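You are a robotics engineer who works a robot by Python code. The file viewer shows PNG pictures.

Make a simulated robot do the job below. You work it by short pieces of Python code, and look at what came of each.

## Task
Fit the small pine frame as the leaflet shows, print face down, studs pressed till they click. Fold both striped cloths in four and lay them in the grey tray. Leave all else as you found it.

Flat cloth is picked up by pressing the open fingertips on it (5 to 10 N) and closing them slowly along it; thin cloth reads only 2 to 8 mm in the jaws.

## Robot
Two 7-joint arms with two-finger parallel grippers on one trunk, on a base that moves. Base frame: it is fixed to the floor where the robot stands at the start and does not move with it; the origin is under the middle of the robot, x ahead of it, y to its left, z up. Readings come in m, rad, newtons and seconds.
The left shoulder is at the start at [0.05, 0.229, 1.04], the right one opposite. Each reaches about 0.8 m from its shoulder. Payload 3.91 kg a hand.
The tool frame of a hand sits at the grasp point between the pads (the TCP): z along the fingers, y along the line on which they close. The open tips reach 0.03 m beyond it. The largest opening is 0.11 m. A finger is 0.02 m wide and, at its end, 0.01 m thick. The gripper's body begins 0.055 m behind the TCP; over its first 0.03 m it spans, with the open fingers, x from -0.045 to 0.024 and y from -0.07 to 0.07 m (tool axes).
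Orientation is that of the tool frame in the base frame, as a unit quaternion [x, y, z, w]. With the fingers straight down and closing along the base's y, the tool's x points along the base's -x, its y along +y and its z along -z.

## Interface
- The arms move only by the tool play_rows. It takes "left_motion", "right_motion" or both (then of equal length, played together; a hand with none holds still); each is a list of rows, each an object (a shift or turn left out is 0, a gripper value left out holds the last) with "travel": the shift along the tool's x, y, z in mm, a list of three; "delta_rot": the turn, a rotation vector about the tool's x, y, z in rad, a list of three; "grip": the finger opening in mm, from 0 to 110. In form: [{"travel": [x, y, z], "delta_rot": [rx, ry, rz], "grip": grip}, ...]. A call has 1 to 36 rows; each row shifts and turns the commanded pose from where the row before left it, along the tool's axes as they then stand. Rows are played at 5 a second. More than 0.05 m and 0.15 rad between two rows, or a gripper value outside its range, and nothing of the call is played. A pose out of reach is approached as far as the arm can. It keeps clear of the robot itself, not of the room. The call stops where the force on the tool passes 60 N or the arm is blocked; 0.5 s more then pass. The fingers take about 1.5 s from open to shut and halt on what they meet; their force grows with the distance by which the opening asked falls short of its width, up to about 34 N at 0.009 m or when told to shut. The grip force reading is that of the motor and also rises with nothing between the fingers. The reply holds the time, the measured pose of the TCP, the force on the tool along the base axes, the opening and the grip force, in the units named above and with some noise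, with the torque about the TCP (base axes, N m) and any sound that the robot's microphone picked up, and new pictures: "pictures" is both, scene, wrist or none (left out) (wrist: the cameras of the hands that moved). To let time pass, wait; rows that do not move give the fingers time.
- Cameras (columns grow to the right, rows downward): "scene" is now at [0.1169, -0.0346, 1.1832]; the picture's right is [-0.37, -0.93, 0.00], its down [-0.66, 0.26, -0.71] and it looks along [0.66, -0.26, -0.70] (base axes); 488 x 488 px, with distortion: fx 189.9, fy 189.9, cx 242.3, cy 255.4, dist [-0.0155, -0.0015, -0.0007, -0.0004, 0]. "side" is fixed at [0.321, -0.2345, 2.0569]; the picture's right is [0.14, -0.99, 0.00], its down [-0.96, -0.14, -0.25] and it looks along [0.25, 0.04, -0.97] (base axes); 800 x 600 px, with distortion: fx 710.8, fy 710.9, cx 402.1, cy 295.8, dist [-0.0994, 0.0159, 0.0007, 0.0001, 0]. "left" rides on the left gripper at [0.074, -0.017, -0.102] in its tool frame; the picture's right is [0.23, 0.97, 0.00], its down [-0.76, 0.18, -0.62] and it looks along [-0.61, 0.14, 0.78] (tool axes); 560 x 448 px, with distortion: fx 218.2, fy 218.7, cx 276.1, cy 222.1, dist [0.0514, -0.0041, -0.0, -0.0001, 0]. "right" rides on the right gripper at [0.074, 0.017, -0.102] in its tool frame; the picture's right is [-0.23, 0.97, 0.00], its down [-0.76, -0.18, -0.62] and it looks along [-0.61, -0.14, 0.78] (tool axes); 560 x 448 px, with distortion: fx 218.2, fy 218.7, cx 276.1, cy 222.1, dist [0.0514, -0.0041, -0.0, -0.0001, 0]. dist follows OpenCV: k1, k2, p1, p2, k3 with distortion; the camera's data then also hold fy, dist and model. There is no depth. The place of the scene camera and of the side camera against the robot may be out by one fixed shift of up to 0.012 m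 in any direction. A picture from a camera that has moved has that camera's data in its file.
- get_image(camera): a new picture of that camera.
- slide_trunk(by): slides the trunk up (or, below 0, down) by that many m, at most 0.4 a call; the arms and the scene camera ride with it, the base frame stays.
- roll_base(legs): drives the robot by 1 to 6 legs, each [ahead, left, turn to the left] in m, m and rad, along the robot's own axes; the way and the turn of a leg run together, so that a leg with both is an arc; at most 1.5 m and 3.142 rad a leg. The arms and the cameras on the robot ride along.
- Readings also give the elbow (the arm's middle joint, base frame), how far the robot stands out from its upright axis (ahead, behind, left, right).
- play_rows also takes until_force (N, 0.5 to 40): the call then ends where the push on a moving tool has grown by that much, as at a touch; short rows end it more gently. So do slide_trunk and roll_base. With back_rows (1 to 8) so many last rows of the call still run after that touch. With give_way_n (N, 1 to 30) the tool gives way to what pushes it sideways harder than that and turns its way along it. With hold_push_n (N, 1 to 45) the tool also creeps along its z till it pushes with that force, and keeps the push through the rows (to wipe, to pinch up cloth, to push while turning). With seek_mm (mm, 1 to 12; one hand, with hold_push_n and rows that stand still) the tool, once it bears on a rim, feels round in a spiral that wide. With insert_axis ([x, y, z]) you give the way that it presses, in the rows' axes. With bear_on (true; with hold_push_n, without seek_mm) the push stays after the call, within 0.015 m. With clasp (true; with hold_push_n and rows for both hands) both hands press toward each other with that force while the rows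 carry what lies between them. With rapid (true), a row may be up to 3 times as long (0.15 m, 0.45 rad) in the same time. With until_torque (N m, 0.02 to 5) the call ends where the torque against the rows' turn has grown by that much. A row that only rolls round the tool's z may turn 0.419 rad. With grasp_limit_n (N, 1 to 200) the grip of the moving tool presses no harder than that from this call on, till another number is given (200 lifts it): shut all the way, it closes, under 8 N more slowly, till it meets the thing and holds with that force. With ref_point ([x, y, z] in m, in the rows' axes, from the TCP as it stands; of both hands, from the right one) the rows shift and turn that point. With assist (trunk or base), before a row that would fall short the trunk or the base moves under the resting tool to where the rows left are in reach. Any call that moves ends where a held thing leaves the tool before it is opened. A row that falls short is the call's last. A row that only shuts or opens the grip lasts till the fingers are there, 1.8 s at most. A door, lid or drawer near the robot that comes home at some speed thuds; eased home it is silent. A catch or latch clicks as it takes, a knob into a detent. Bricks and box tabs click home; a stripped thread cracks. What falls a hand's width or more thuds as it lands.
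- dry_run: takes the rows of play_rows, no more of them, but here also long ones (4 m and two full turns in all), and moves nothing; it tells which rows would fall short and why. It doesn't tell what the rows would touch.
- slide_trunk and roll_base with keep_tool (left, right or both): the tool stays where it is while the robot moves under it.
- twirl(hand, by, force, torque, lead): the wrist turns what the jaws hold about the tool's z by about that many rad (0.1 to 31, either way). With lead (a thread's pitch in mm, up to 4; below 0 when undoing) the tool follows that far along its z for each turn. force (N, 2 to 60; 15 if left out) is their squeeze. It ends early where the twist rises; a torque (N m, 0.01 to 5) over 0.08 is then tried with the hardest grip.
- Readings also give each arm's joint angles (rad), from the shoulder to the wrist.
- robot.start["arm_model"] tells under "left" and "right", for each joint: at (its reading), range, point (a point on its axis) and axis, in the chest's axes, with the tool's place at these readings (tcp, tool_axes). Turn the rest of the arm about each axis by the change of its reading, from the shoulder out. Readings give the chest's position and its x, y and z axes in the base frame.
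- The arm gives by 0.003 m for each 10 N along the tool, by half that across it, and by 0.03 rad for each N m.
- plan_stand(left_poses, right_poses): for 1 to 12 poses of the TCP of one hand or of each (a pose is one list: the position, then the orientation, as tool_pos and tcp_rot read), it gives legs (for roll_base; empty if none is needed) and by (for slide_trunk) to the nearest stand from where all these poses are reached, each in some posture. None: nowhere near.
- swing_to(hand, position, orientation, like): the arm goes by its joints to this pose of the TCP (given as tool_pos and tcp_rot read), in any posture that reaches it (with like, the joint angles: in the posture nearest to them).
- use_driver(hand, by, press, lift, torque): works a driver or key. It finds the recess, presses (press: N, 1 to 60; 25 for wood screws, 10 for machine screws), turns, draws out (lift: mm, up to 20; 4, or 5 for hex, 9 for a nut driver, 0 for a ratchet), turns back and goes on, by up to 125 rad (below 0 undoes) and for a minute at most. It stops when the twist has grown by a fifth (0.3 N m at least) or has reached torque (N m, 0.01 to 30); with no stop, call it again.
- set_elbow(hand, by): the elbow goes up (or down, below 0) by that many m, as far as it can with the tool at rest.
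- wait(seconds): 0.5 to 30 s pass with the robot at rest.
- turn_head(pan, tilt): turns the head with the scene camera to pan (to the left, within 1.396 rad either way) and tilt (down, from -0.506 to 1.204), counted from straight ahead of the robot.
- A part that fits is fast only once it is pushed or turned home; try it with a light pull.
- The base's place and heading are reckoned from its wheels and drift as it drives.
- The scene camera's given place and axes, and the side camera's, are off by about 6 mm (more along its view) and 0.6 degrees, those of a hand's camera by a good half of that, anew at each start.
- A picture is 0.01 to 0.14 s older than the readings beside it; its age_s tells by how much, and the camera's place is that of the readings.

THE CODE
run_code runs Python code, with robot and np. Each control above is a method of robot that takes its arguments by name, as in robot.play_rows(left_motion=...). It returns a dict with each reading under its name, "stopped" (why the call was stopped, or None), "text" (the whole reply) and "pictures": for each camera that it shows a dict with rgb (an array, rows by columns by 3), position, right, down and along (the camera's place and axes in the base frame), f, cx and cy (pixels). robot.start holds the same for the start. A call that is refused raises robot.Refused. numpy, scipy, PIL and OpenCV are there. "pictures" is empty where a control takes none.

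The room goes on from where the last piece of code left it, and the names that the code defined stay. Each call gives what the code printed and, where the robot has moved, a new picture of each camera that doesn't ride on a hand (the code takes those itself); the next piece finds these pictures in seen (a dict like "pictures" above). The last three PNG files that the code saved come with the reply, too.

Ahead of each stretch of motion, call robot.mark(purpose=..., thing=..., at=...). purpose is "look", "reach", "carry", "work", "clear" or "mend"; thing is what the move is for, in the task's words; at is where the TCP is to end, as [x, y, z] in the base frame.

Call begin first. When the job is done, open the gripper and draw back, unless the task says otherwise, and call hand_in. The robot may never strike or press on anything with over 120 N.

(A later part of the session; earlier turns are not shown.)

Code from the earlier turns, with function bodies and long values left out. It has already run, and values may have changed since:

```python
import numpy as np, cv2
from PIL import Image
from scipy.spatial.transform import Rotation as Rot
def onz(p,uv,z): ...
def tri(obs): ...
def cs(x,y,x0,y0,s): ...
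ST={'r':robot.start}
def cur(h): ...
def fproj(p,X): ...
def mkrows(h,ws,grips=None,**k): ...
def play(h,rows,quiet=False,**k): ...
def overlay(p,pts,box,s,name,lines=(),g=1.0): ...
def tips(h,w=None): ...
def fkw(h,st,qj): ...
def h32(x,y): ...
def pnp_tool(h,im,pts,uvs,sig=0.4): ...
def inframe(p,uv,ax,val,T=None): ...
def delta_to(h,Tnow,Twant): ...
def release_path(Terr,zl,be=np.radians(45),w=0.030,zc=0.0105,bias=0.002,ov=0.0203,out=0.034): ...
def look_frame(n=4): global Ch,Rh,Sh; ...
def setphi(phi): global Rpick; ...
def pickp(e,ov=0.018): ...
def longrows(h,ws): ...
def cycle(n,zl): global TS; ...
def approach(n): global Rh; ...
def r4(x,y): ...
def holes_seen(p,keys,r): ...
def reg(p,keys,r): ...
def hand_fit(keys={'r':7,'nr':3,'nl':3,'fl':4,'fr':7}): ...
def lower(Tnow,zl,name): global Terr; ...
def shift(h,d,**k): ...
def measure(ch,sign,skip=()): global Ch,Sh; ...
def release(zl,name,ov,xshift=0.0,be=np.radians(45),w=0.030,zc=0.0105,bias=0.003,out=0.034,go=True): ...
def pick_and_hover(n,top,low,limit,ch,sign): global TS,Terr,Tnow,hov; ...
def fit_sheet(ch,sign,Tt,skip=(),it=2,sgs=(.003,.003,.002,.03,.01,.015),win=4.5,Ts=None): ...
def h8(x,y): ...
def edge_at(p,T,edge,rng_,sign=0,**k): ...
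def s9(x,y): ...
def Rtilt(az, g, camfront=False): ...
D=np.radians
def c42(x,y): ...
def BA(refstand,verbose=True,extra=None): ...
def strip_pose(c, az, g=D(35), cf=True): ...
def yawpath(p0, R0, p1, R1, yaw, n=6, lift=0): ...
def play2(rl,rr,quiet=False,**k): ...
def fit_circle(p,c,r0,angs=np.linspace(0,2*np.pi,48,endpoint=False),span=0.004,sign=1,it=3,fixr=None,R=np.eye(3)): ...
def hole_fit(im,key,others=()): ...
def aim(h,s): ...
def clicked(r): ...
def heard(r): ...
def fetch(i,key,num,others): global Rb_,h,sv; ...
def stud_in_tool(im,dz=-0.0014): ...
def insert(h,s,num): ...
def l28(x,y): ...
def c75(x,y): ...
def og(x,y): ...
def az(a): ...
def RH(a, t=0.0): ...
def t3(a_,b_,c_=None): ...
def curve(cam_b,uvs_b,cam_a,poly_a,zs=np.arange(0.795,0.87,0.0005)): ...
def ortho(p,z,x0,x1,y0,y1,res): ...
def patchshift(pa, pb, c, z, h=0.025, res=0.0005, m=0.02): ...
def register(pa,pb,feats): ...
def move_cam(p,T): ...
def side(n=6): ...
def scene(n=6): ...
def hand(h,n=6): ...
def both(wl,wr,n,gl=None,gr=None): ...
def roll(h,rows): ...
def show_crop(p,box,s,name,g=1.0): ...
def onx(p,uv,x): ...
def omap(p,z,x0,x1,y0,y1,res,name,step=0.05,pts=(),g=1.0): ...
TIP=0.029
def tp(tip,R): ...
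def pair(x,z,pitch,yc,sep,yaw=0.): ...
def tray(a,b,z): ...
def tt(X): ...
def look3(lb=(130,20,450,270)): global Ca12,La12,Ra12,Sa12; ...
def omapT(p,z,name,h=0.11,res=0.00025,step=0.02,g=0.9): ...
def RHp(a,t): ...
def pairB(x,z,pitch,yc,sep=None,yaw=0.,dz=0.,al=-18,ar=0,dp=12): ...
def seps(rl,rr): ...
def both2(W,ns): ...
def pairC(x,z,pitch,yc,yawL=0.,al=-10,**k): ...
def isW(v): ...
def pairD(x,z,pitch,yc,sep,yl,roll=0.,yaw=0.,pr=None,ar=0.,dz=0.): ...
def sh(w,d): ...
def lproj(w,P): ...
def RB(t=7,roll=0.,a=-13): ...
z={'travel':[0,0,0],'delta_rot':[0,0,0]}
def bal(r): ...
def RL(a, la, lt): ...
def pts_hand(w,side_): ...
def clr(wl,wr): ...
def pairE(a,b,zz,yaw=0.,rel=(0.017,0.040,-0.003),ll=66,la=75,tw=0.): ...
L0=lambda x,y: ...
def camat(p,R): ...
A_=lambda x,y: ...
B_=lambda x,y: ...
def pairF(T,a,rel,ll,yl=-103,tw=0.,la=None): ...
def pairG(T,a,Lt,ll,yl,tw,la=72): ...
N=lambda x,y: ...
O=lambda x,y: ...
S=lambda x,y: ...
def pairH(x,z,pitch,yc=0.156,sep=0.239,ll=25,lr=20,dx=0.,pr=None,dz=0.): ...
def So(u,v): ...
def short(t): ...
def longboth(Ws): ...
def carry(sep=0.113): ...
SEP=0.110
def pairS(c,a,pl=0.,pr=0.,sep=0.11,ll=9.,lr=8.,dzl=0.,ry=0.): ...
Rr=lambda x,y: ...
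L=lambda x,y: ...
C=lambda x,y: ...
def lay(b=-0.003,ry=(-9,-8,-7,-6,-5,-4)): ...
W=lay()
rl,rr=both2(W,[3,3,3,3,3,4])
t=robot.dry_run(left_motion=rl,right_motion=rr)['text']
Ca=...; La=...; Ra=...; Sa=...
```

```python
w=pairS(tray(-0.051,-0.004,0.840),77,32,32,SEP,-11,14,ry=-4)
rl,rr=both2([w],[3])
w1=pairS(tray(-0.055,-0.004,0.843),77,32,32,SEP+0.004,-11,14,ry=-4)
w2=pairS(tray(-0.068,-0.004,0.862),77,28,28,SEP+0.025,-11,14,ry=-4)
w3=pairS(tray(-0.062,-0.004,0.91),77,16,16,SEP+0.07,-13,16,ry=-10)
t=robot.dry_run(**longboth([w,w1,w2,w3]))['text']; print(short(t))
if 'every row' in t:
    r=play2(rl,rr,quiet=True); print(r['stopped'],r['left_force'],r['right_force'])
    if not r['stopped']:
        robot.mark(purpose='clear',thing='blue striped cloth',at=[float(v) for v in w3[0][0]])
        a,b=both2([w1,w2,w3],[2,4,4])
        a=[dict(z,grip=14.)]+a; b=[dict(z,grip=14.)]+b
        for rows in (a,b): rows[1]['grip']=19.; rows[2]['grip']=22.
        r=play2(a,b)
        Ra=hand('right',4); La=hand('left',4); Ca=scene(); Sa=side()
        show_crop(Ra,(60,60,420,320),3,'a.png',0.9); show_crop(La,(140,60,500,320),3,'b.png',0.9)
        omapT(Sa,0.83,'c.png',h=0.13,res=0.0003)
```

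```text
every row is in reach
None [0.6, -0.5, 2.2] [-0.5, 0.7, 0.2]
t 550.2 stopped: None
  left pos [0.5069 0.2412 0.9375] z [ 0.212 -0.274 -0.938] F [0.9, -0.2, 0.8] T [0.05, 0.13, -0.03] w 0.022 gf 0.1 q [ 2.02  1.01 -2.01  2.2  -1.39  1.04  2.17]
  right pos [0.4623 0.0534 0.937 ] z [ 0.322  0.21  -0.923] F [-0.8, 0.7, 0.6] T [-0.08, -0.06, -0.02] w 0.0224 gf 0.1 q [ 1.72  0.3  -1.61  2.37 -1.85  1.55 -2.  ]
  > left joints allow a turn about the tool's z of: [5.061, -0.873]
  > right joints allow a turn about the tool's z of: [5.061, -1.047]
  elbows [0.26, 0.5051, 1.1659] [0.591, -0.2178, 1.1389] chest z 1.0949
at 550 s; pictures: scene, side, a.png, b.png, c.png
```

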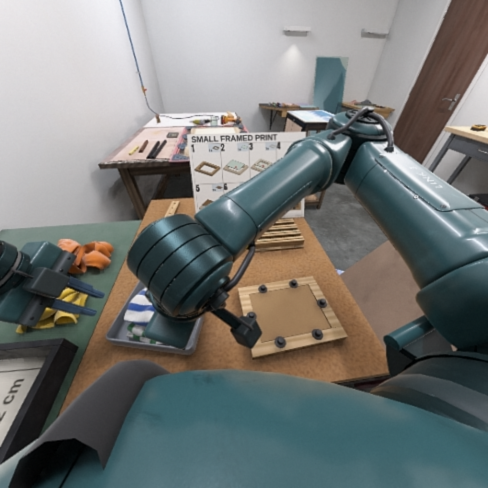

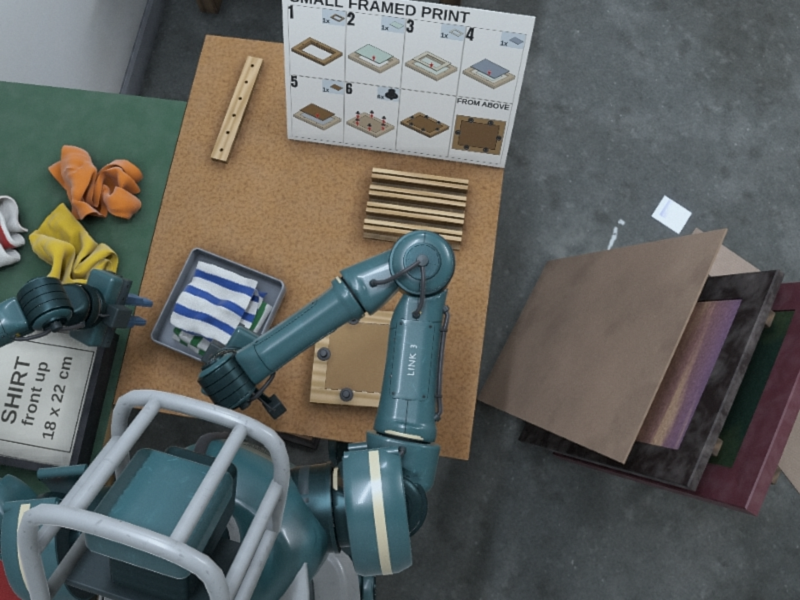

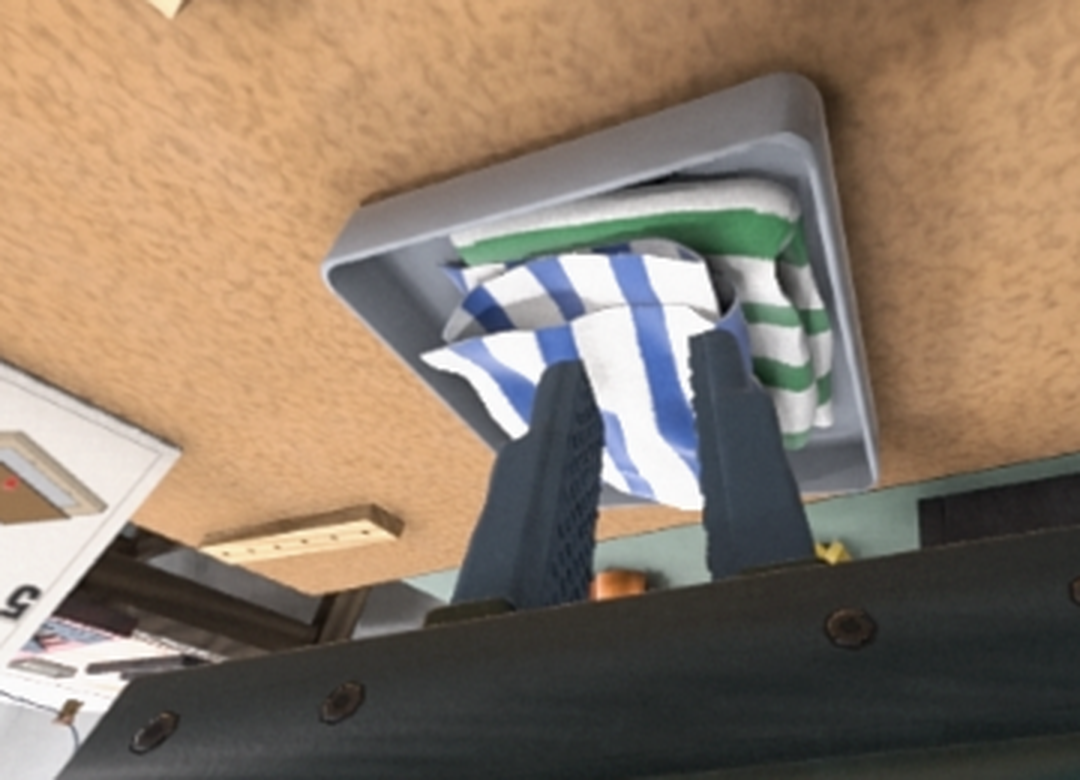

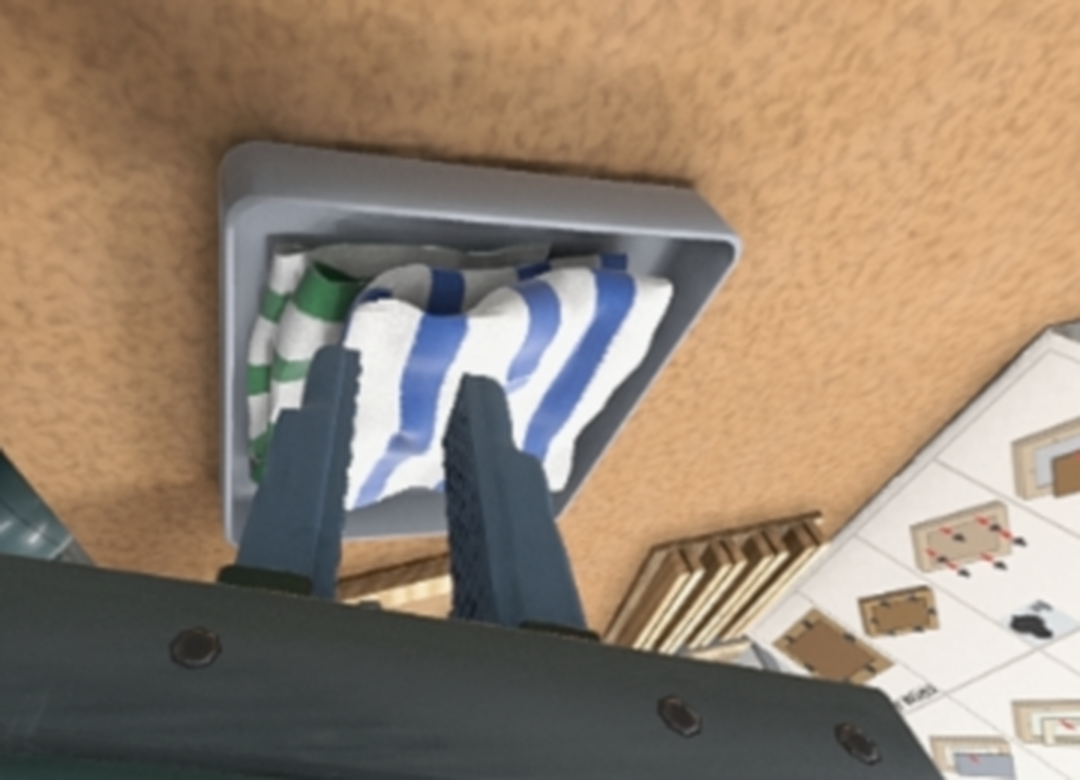

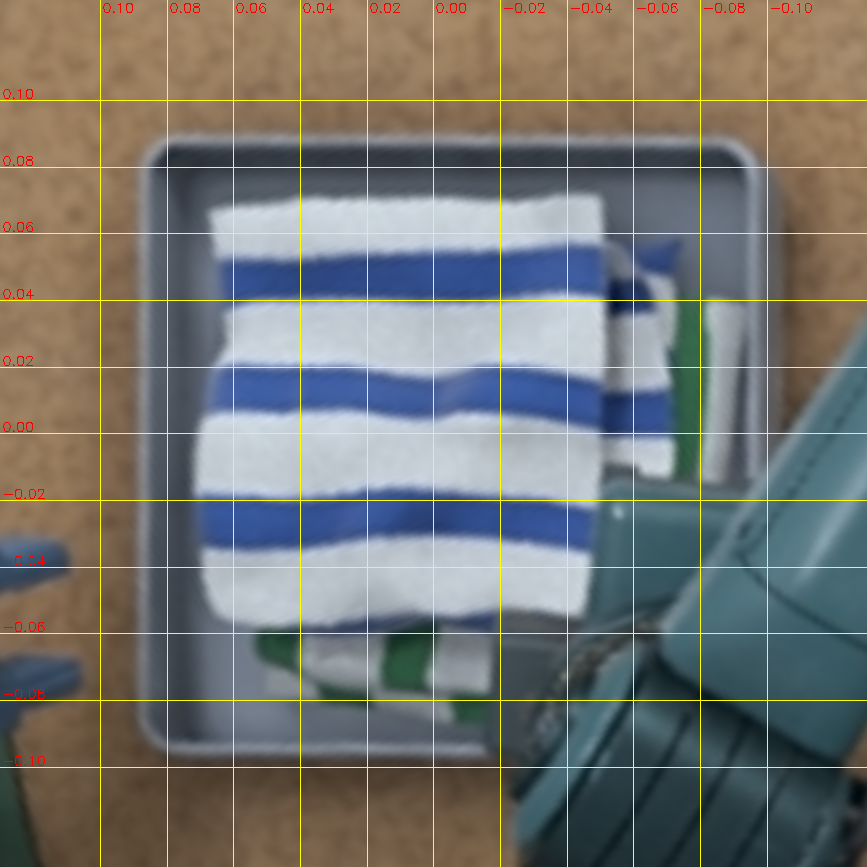

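```python
La=hand('left',8); Ra=hand('right',8); Sa=side(10)
show_crop(La,(210,130,380,240),6.5,'a.png',1.1); show_crop(Ra,(185,110,350,240),6.5,'b.png',1.1)
L=lambda x,y:(La,cs(x,y,140,60,3)); Rr=lambda x,y:(Ra,cs(x,y,60,60,3))
def St(u,v): return (Sa,fproj(Sa,[tray(0.13-v*0.0003,0.13-u*0.0003,0.83)])[0])
for n,o in (('M1 top',[L(672,283),St(210,208)]),('E',[L(562,490),St(600,195),Rr(420,357)]),('s3 fold side',[L(440,316),St(200,522)]),('C',[L(362,304),St(222,618)]),('s2 fold',[L(535,282),St(213,392)]),('s1 fold',[L(617,272),St(222,285)]),('s3 free',[Rr(655,307),St(593,532)]),('s2 free',[Rr(555,325),St(602,405)]),('B',[Rr(443,267),St(682,242)])):
    X,e=tri(o); print(n,tt(X),e)
```

```text
M1 top [0.0674 0.0663 0.8321] [np.float64(0.2), np.float64(0.2)]
E [ 0.0694 -0.0525  0.8398] [np.float64(1.0), np.float64(0.5), np.float64(1.2)]
s3 fold side [-0.0293  0.0619  0.8495] [np.float64(0.8), np.float64(0.8)]
C [-0.0554  0.0592  0.8414] [np.float64(0.9), np.float64(0.9)]
s2 fold [0.0112 0.0646 0.8323] [np.float64(1.0), np.float64(1.0)]
s1 fold [0.0458 0.0655 0.8258] [np.float64(0.7), np.float64(0.7)]
s3 free [-0.0309 -0.0461  0.8279] [np.float64(1.9), np.float64(1.9)]
s2 free [ 0.0075 -0.0506  0.8327] [np.float64(1.1), np.float64(1.1)]
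B [ 0.0618 -0.0655  0.8013] [np.float64(1.2), np.float64(1.2)]
at 550 s; pictures: a.png, b.png
```

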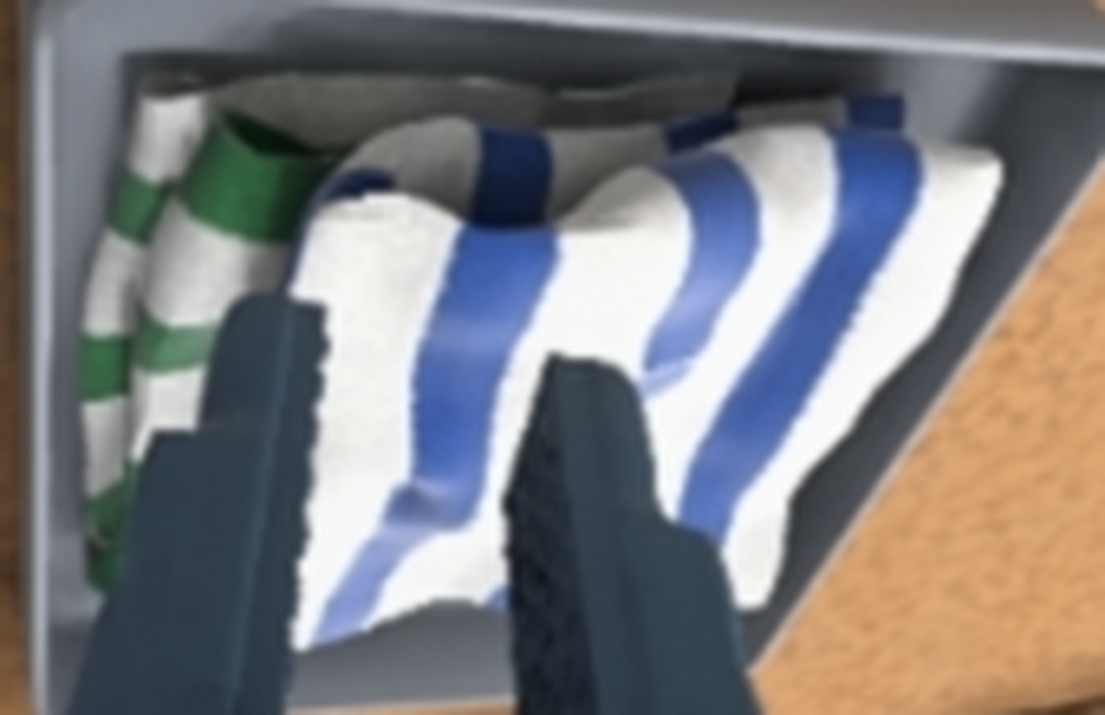

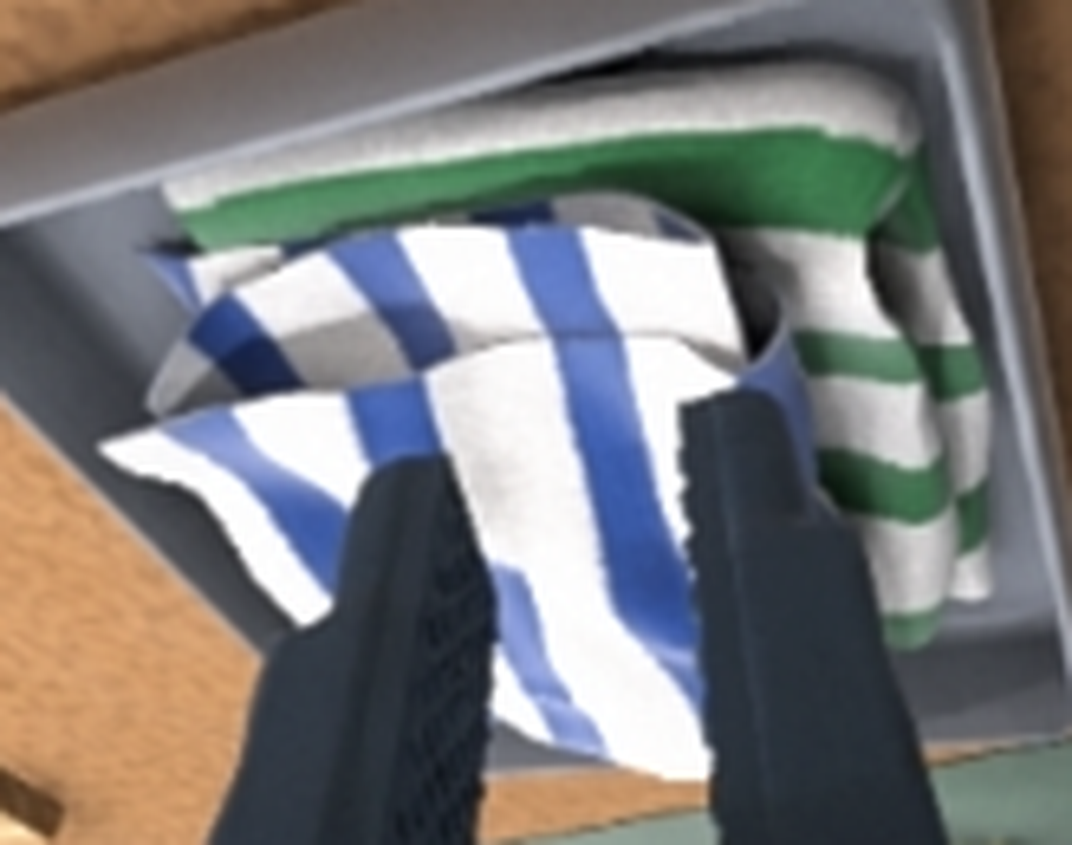

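```python
RP=RL(-13,-25,5); Pp=tray(-0.038,0.026,0.0)
W=[(tp(tray(-0.052,0.075,0.912),RL(40,-70,10)),tp((0.475,-0.03,0.95),RL(222,35,20))),
   (tp(Pp+[0,0,0.872],RP),tp((0.49,-0.13,0.99),RL(190,35,18)))]
rl,rr=both2(W,[6,8])
for i,g in enumerate(np.linspace(26,38,4)): rl[i]['grip']=float(g)
for i,g in enumerate(np.linspace(28,70,7)): rr[i]['grip']=float(g)
t=robot.dry_run(left_motion=rl,right_motion=rr)['text']; print(short(t),[clr(*w)[0] for w in W])
if 'every row' in t:
    robot.mark(purpose='work',thing='blue striped cloth',at=[float(v) for v in tp(Pp+[0,0,0.815],RP)[0]])
    r=play2(rl,rr)
    La=hand('left',5); Ca=scene()
    pts=[np.array(q)+[0,0,0.843-q[2]] for q in tips('left')]
    overlay(La,pts,(120,20,440,300),3.3,'a.png',g=1.0)
    show_crop(Ca,(95,255,225,365),8,'c.png',0.9)
```

```text
right hand would fall short: row 5, 6, 7, 8, 9, 11 (row 5: joint 4 at its end (1 is at the shoulder); short by 0.017 m and 0.087 rad; the last pose is in reach with the trunk moved by -0.1 m [np.float64(0.151), np.float64(0.19)]
at 550 s; pictures: scene, side
```

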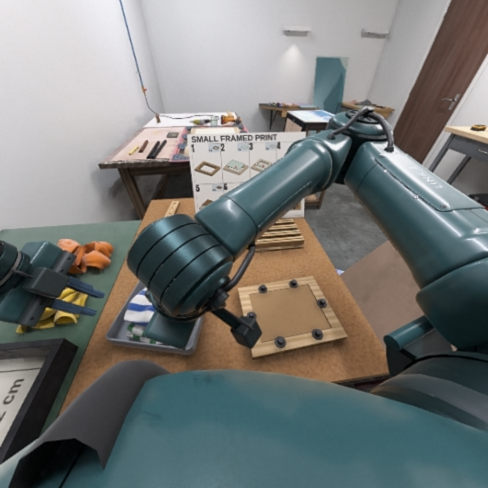

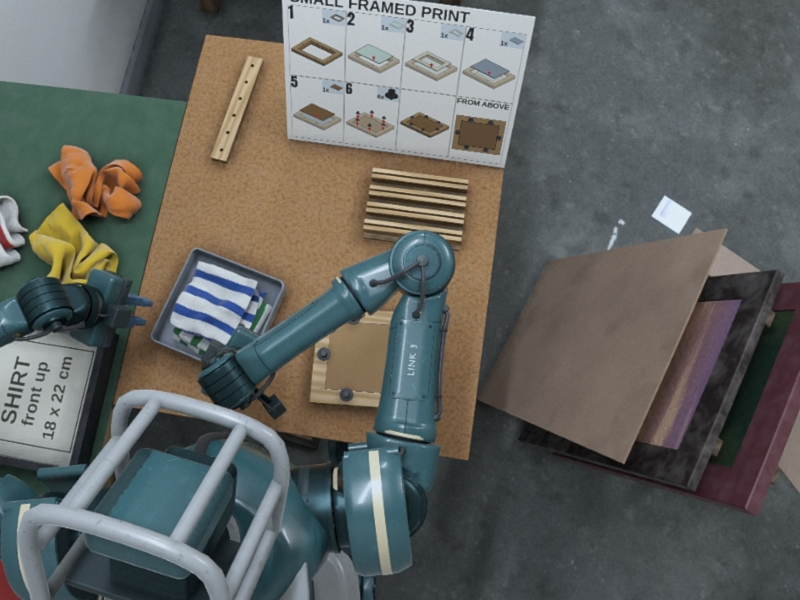

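```python
W=[(tp(tray(-0.052,0.075,0.912),RL(40,-70,10)),tp((0.525,-0.025,0.955),RL(222,40,16))),
   (tp(Pp+[0,0,0.872],RP),tp((0.60,-0.16,1.01),RL(195,40,14)))]
rl,rr=both2(W,[6,8])
for i,g in enumerate(np.linspace(26,38,4)): rl[i]['grip']=float(g)
for i,g in enumerate(np.linspace(28,70,7)): rr[i]['grip']=float(g)
t=robot.dry_run(left_motion=rl,right_motion=rr)['text']; print(short(t),[clr(*w)[0] for w in W])
if 'every row' in t:
    robot.mark(purpose='work',thing='blue striped cloth',at=[float(v) for v in tp(Pp+[0,0,0.815],RP)[0]])
    r=play2(rl,rr)
    La=hand('left',5); Ca=scene()
    pts=[np.array(q)+[0,0,0.843-q[2]] for q in tips('left')]
    overlay(La,pts,(120,20,440,300),3.3,'a.png',g=1.0)
    show_crop(Ca,(95,255,225,365),8,'c.png',0.9)
```

```text
every row is in reach [np.float64(0.121), np.float64(0.229)]
t 553.5 stopped: None
  left pos [0.5204 0.1711 0.9006] z [ 0.082 -0.042 -0.996] F [0.1, -0.1, 0.9] T [-0.01, 0.02, 0.01] w 0.038 gf 0.1 q [ 1.9   0.58 -1.95  2.08 -1.48  1.2   0.96]
  right pos [ 0.596  -0.1642  1.0384] z [ 0.182  0.151 -0.972] F [-1.2, 0.6, 0.4] T [-0.06, -0.13, -0.01] w 0.0697 gf 0.0 q [ 1.77  1.21 -1.31  2.22 -1.38  1.68 -2.1 ]
  > left joints allow a turn about the tool's z of: [3.84, -2.094]
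  > right joints allow a turn about the tool's z of: [5.061, -0.873]
  elbows [0.3729, 0.435, 1.1749] [0.4781, -0.4649, 1.127] chest z 1.0962
at 553 s; pictures: scene, side, a.png, c.png
```

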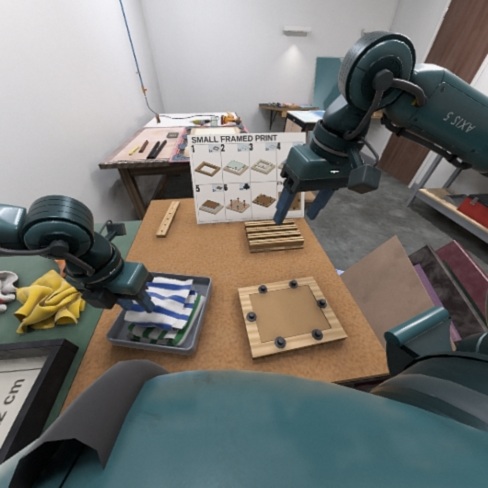

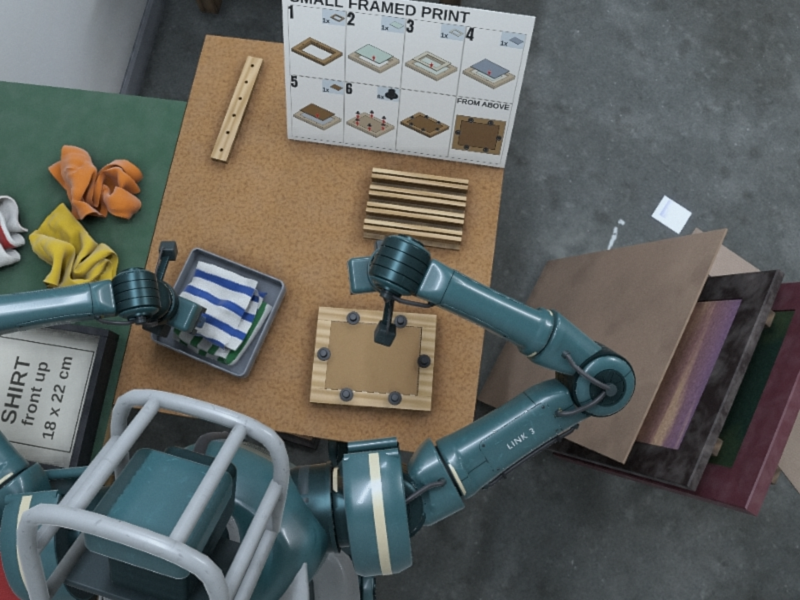

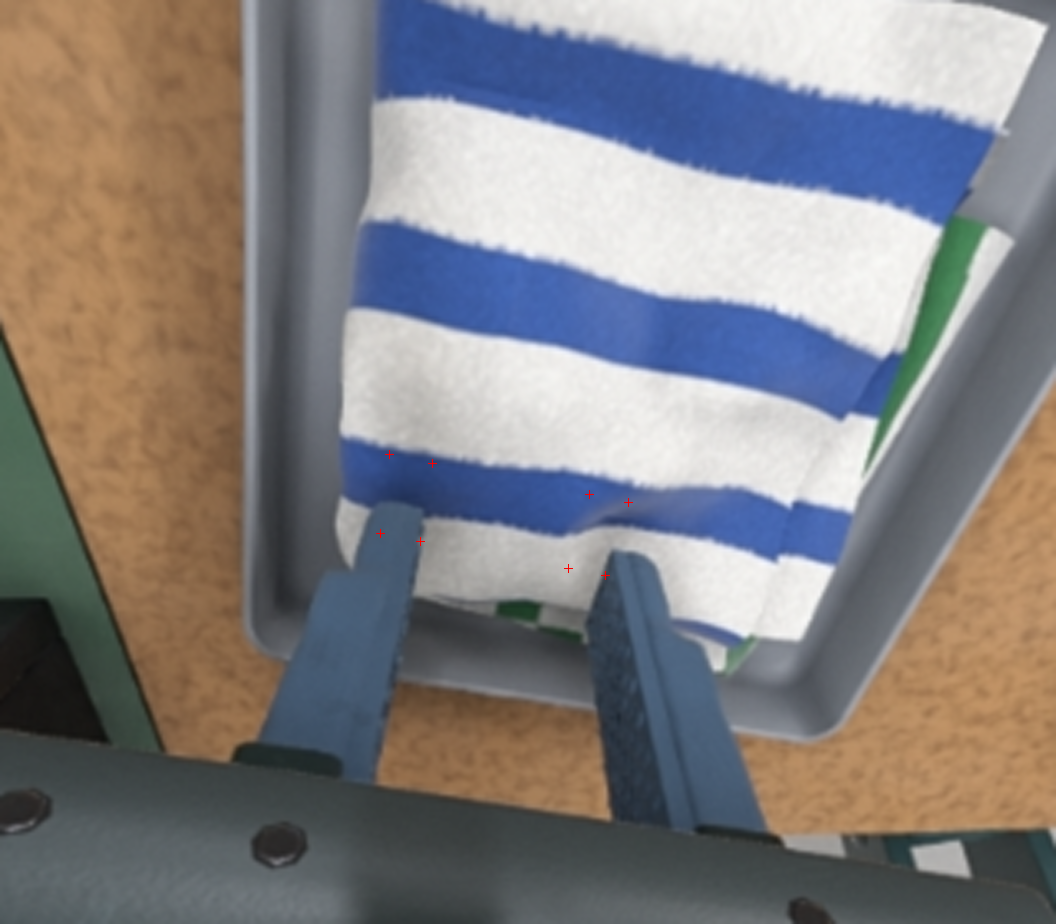

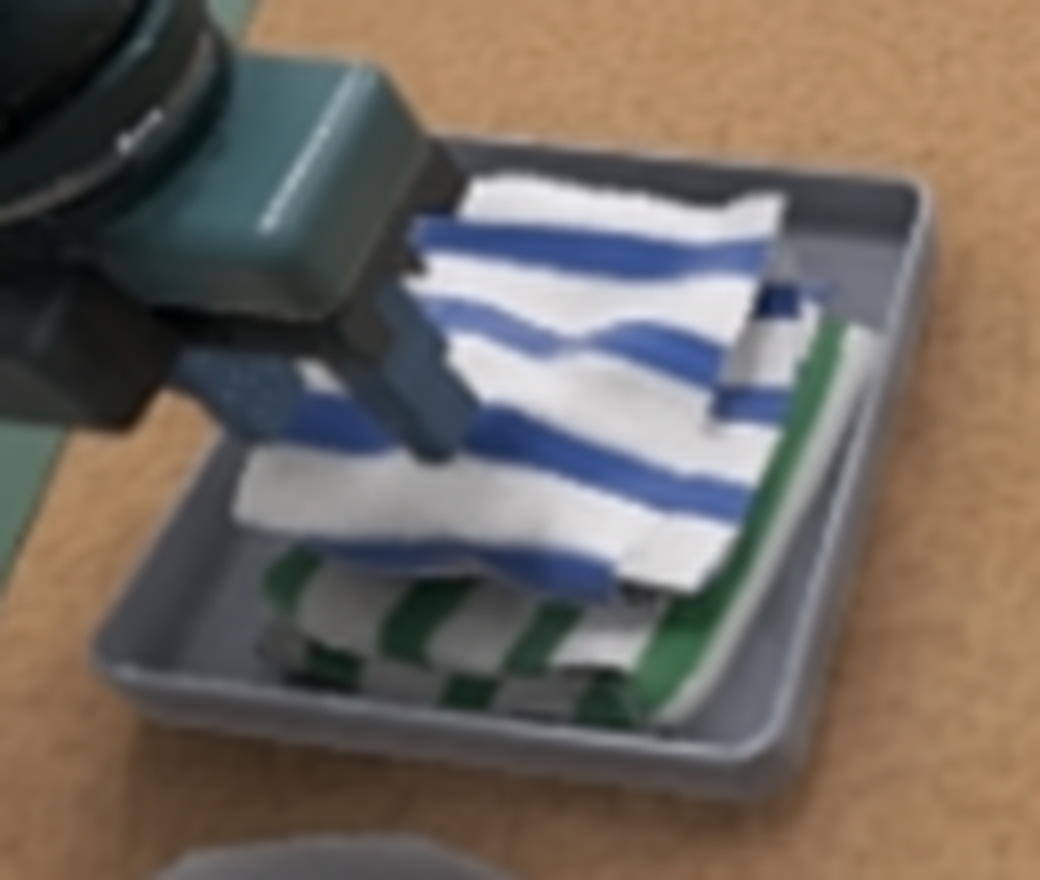

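```python
Pp=tray(-0.039,0.023,0.0)
rows=mkrows('left',[tp(Pp+[0,0,0.845],RP),tp(Pp+[0,0,0.808],RP)],v=[0.08,0.04])
r=play('left',rows,until_force=6); print('tip z',min(q[2] for q in tips('left')))
La=hand('left',3); Ca=scene(3)
show_crop(La,(120,20,440,300),3.3,'a.png',1.0); show_crop(Ca,(95,255,225,365),8,'c.png',0.9)
```

```text
t 556.6 stopped: stopped in row 8 (left hand): the force on the tool changed by as much as was asked; the commanded pose now lies on the row's line, as far along as the tool got
  left pos [0.5194 0.1682 0.8479] z [ 0.075 -0.033 -0.997] F [0.3, 0.3, 2.6] T [0.0, 0.03, 0.0] w 0.038 gf 0.2 q [ 1.79  0.54 -2.01  2.06 -1.62  1.14  1.  ]
  > left joints allow a turn about the tool's z of: [4.014, -1.92]
  > stopped in row 8 (left hand): the force on the tool changed by as much as was asked; the commanded pose now lies on the row's line, as far along as the tool got
tip z 0.8167632670420187
at 557 s; pictures: scene, side, a.png, c.png
```

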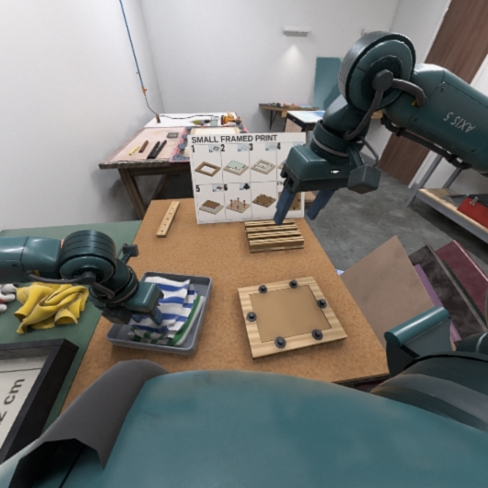

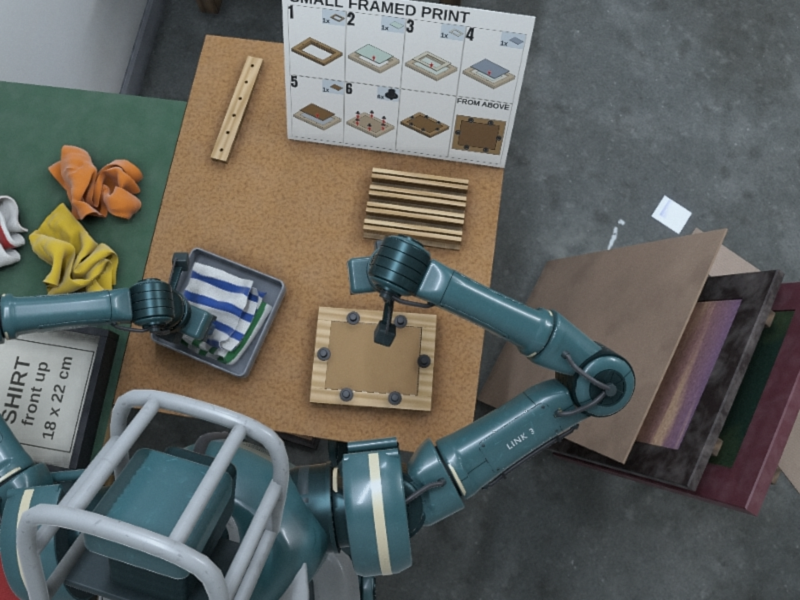

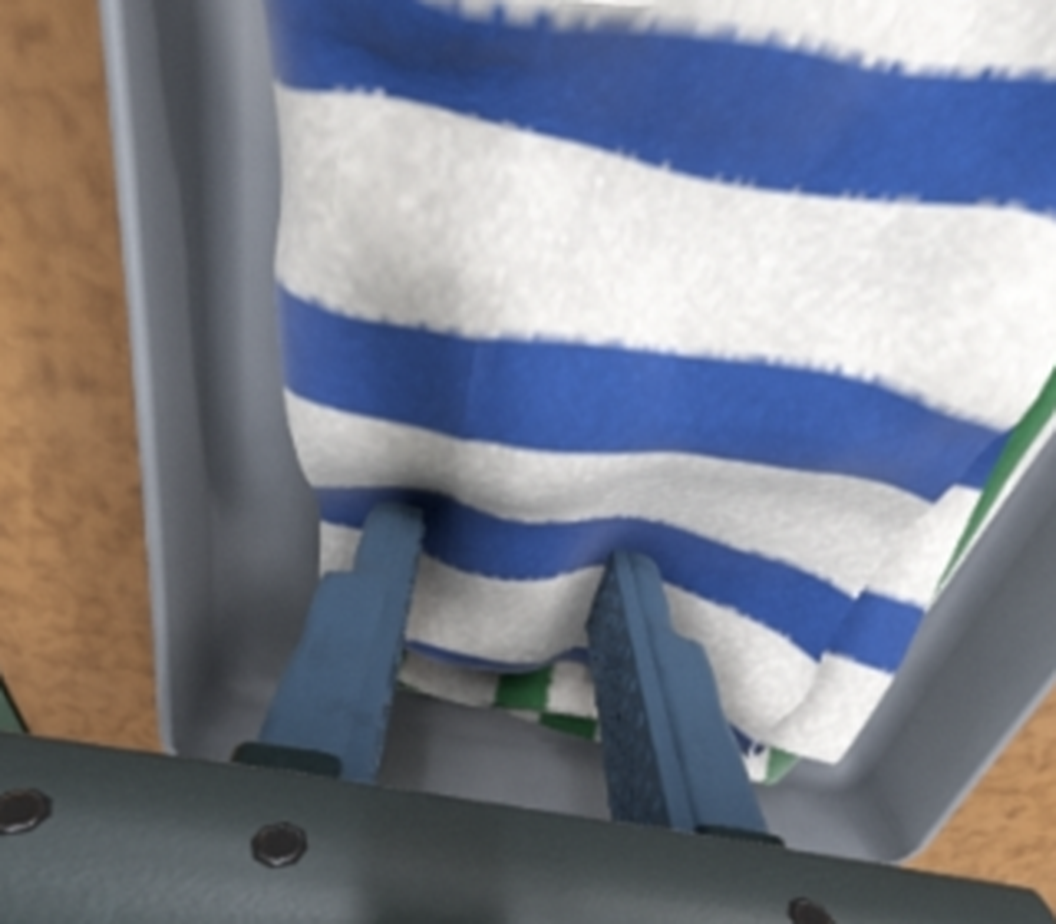

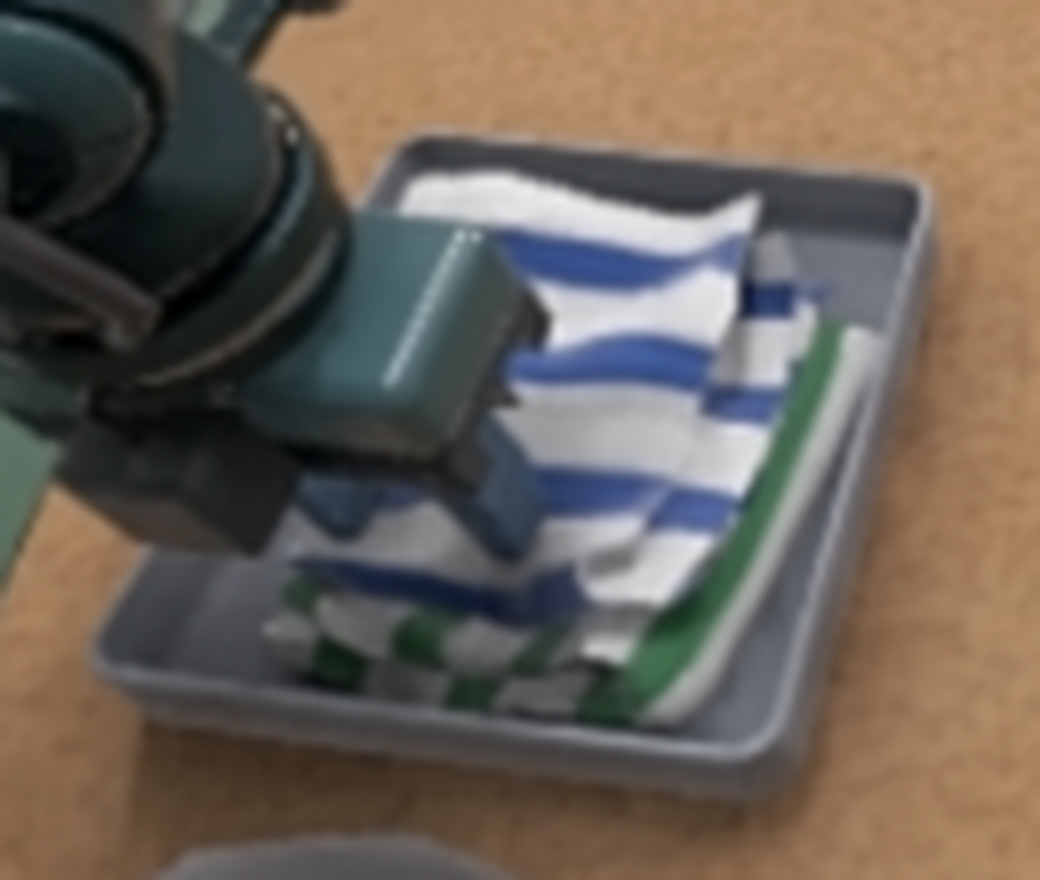

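```python
park=tp((0.54,0.33,0.99),RH(-50,30))
robot.mark(purpose='clear',thing='blue striped cloth',at=[float(v) for v in park[0]])
ws=[tp(Pp+[0,0,0.845],RP),tp(Pp+[0,0.005,0.89],RP),park]
rows=mkrows('left',ws,grips=[38,38,70],v=[0.05,0.12,0.2])
t=robot.dry_run(left_motion=rows)['text']; print(short(t))
if 'every row' in t:
    r=play('left',rows)
    La=hand('left',6); Ca=scene(8); Sa=side(8)
    omapT(Sa,0.825,'a.png',h=0.12,res=0.00027); show_crop(Ca,(95,255,225,365),8,'c.png',0.9)
    u,v=fproj(La,[tray(0,0,0.82)])[0]; print(u,v); show_crop(La,(int(u-100),max(0,int(v-90)),int(u+100),int(v+90)),5.5,'b.png',1.0)
```

```text
every row is in reach
t 559.5 stopped: None
  left pos [0.5299 0.3418 1.0151] z [ 0.323 -0.385 -0.865] F [0.9, -0.4, 1.2] T [0.09, 0.16, -0.04] w 0.0689 gf 0.0 q [ 1.94  1.26 -1.73  1.96 -1.17  1.23 -0.45]
  > left joints allow a turn about the tool's z of: [2.443, -3.491]
360.6166092285709 92.80163323353244
at 559 s; pictures: scene, side, a.png, c.png, b.png
```

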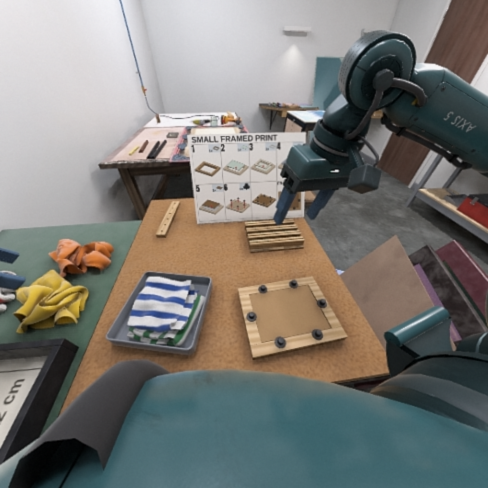

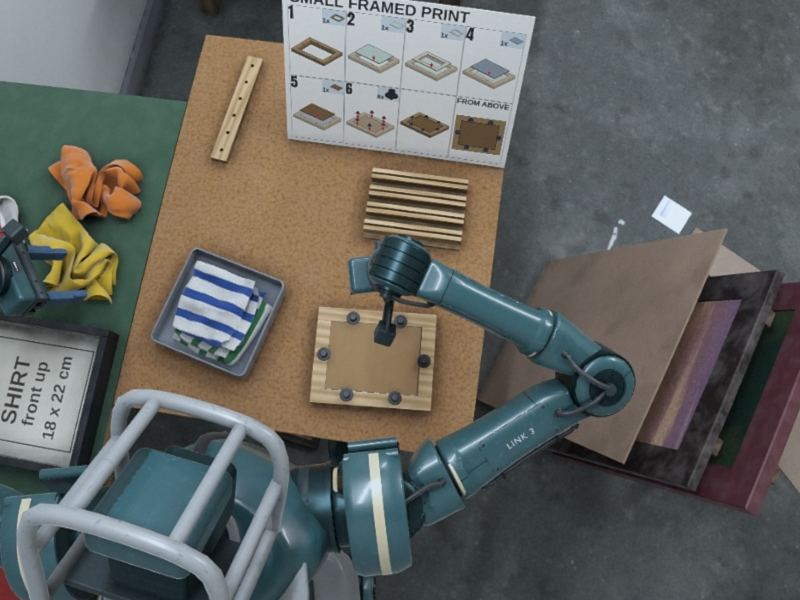

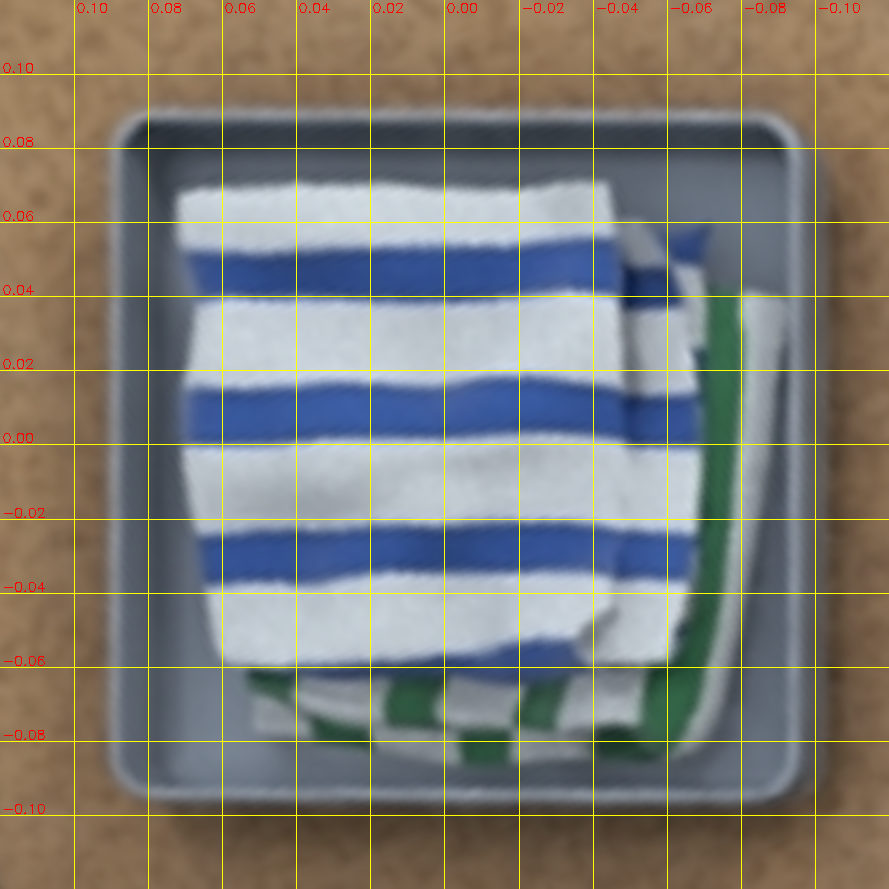

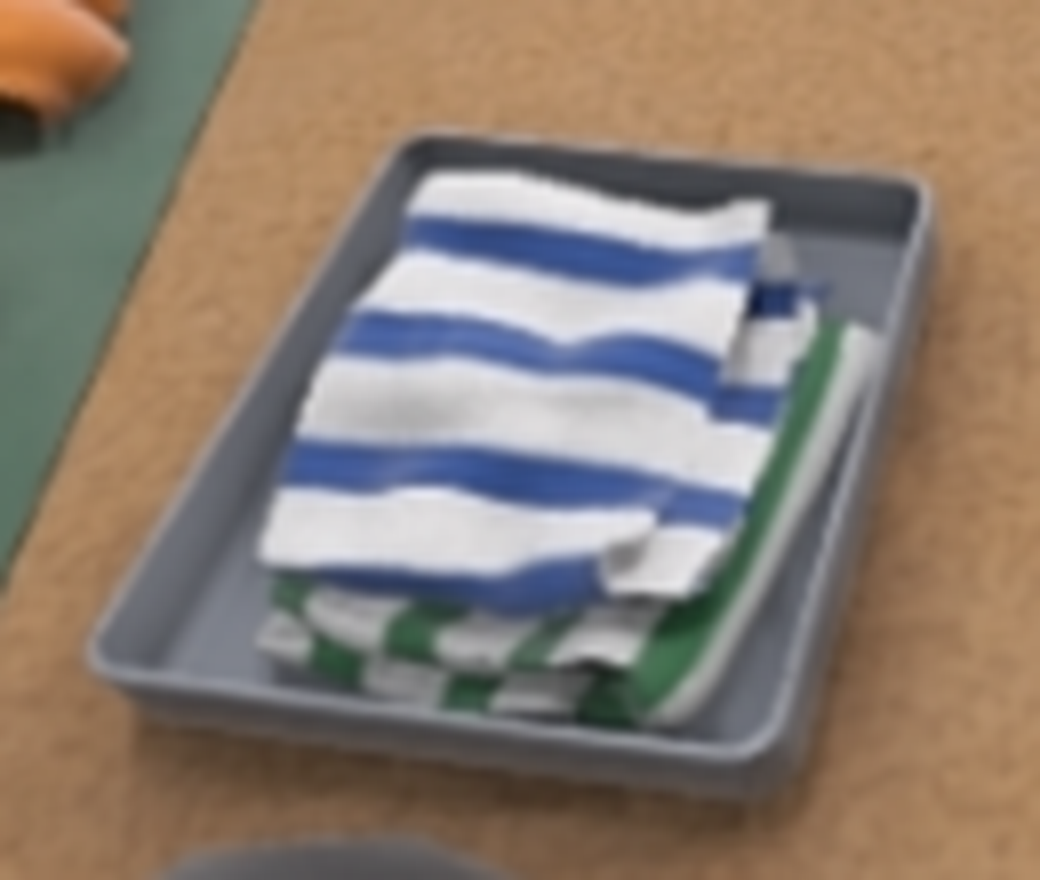

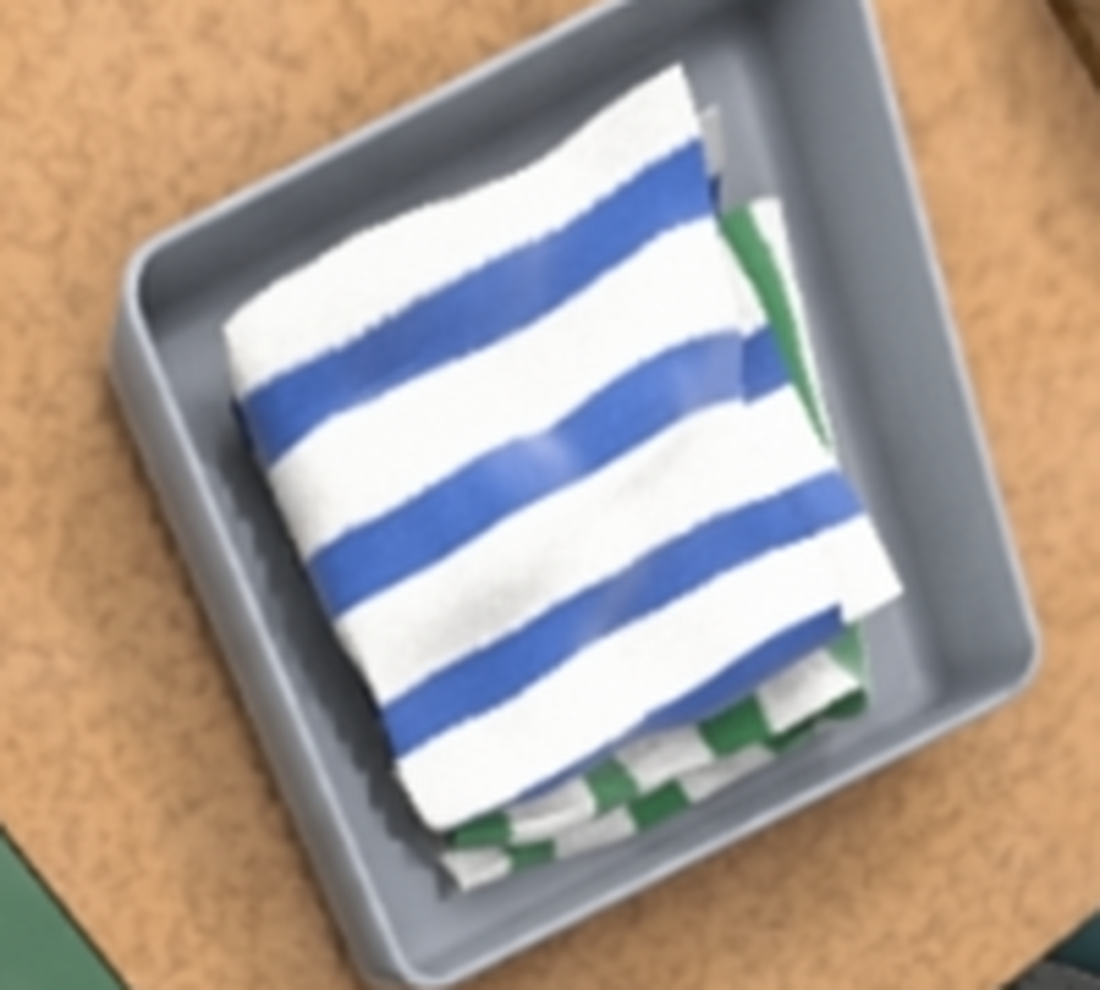

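```python
s0=robot.start['pictures']; print(s0.keys())
a=np.clip(s0['side']['rgb'],0,255).astype(np.uint8); b=np.clip(side(4)['rgb'],0,255).astype(np.uint8)
Image.fromarray(np.hstack([a[0:500,0:560],b[0:500,0:560]])).resize((1680,750),Image.LANCZOS).save('a.png')
Ra=hand('right',6); show_crop(Ra,(0,0,560,448),2,'b.png',1.0)
L=lambda x,y:(La,cs(x,y,260,2,5.5))
def St(u,v): return (Sa,fproj(Sa,[tray(0.12-v*0.00027,0.12-u*0.00027,0.825)])[0])
Cc_=lambda x,y:(Ca,cs(x,y,95,255,8))
for n,o in (('E',[L(682,66),St(608,183),Cc_(768,203)]),('M1',[L(226,328),St(178,195),Cc_(422,182)]),('C',[L(438,828),St(222,660),Cc_(262,562)]),('s3',[L(392,735),St(200,560),Cc_(285,462)]),('s2',[L(322,588),St(186,418),Cc_(345,330)])):
    X,e=tri(o); print(n,tt(X),e)
print(ST['r']['left_grip_width'],ST['r']['right_grip_width'])
```

```text
dict_keys(['scene', 'right', 'left', 'side'])
E [ 0.0677 -0.048   0.8386] [np.float64(0.6), np.float64(0.5), np.float64(0.3)]
M1 [0.0654 0.0683 0.8351] [np.float64(0.7), np.float64(0.4), np.float64(0.6)]
C [-0.0584  0.0605  0.8238] [np.float64(1.2), np.float64(0.3), np.float64(0.8)]
s3 [-0.0321  0.0648  0.8297] [np.float64(1.3), np.float64(0.8), np.float64(0.8)]
s2 [0.0073 0.0675 0.8326] [np.float64(2.4), np.float64(1.3), np.float64(3.2)]
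0.0689 0.0697
at 559 s; pictures: a.png, b.png
```

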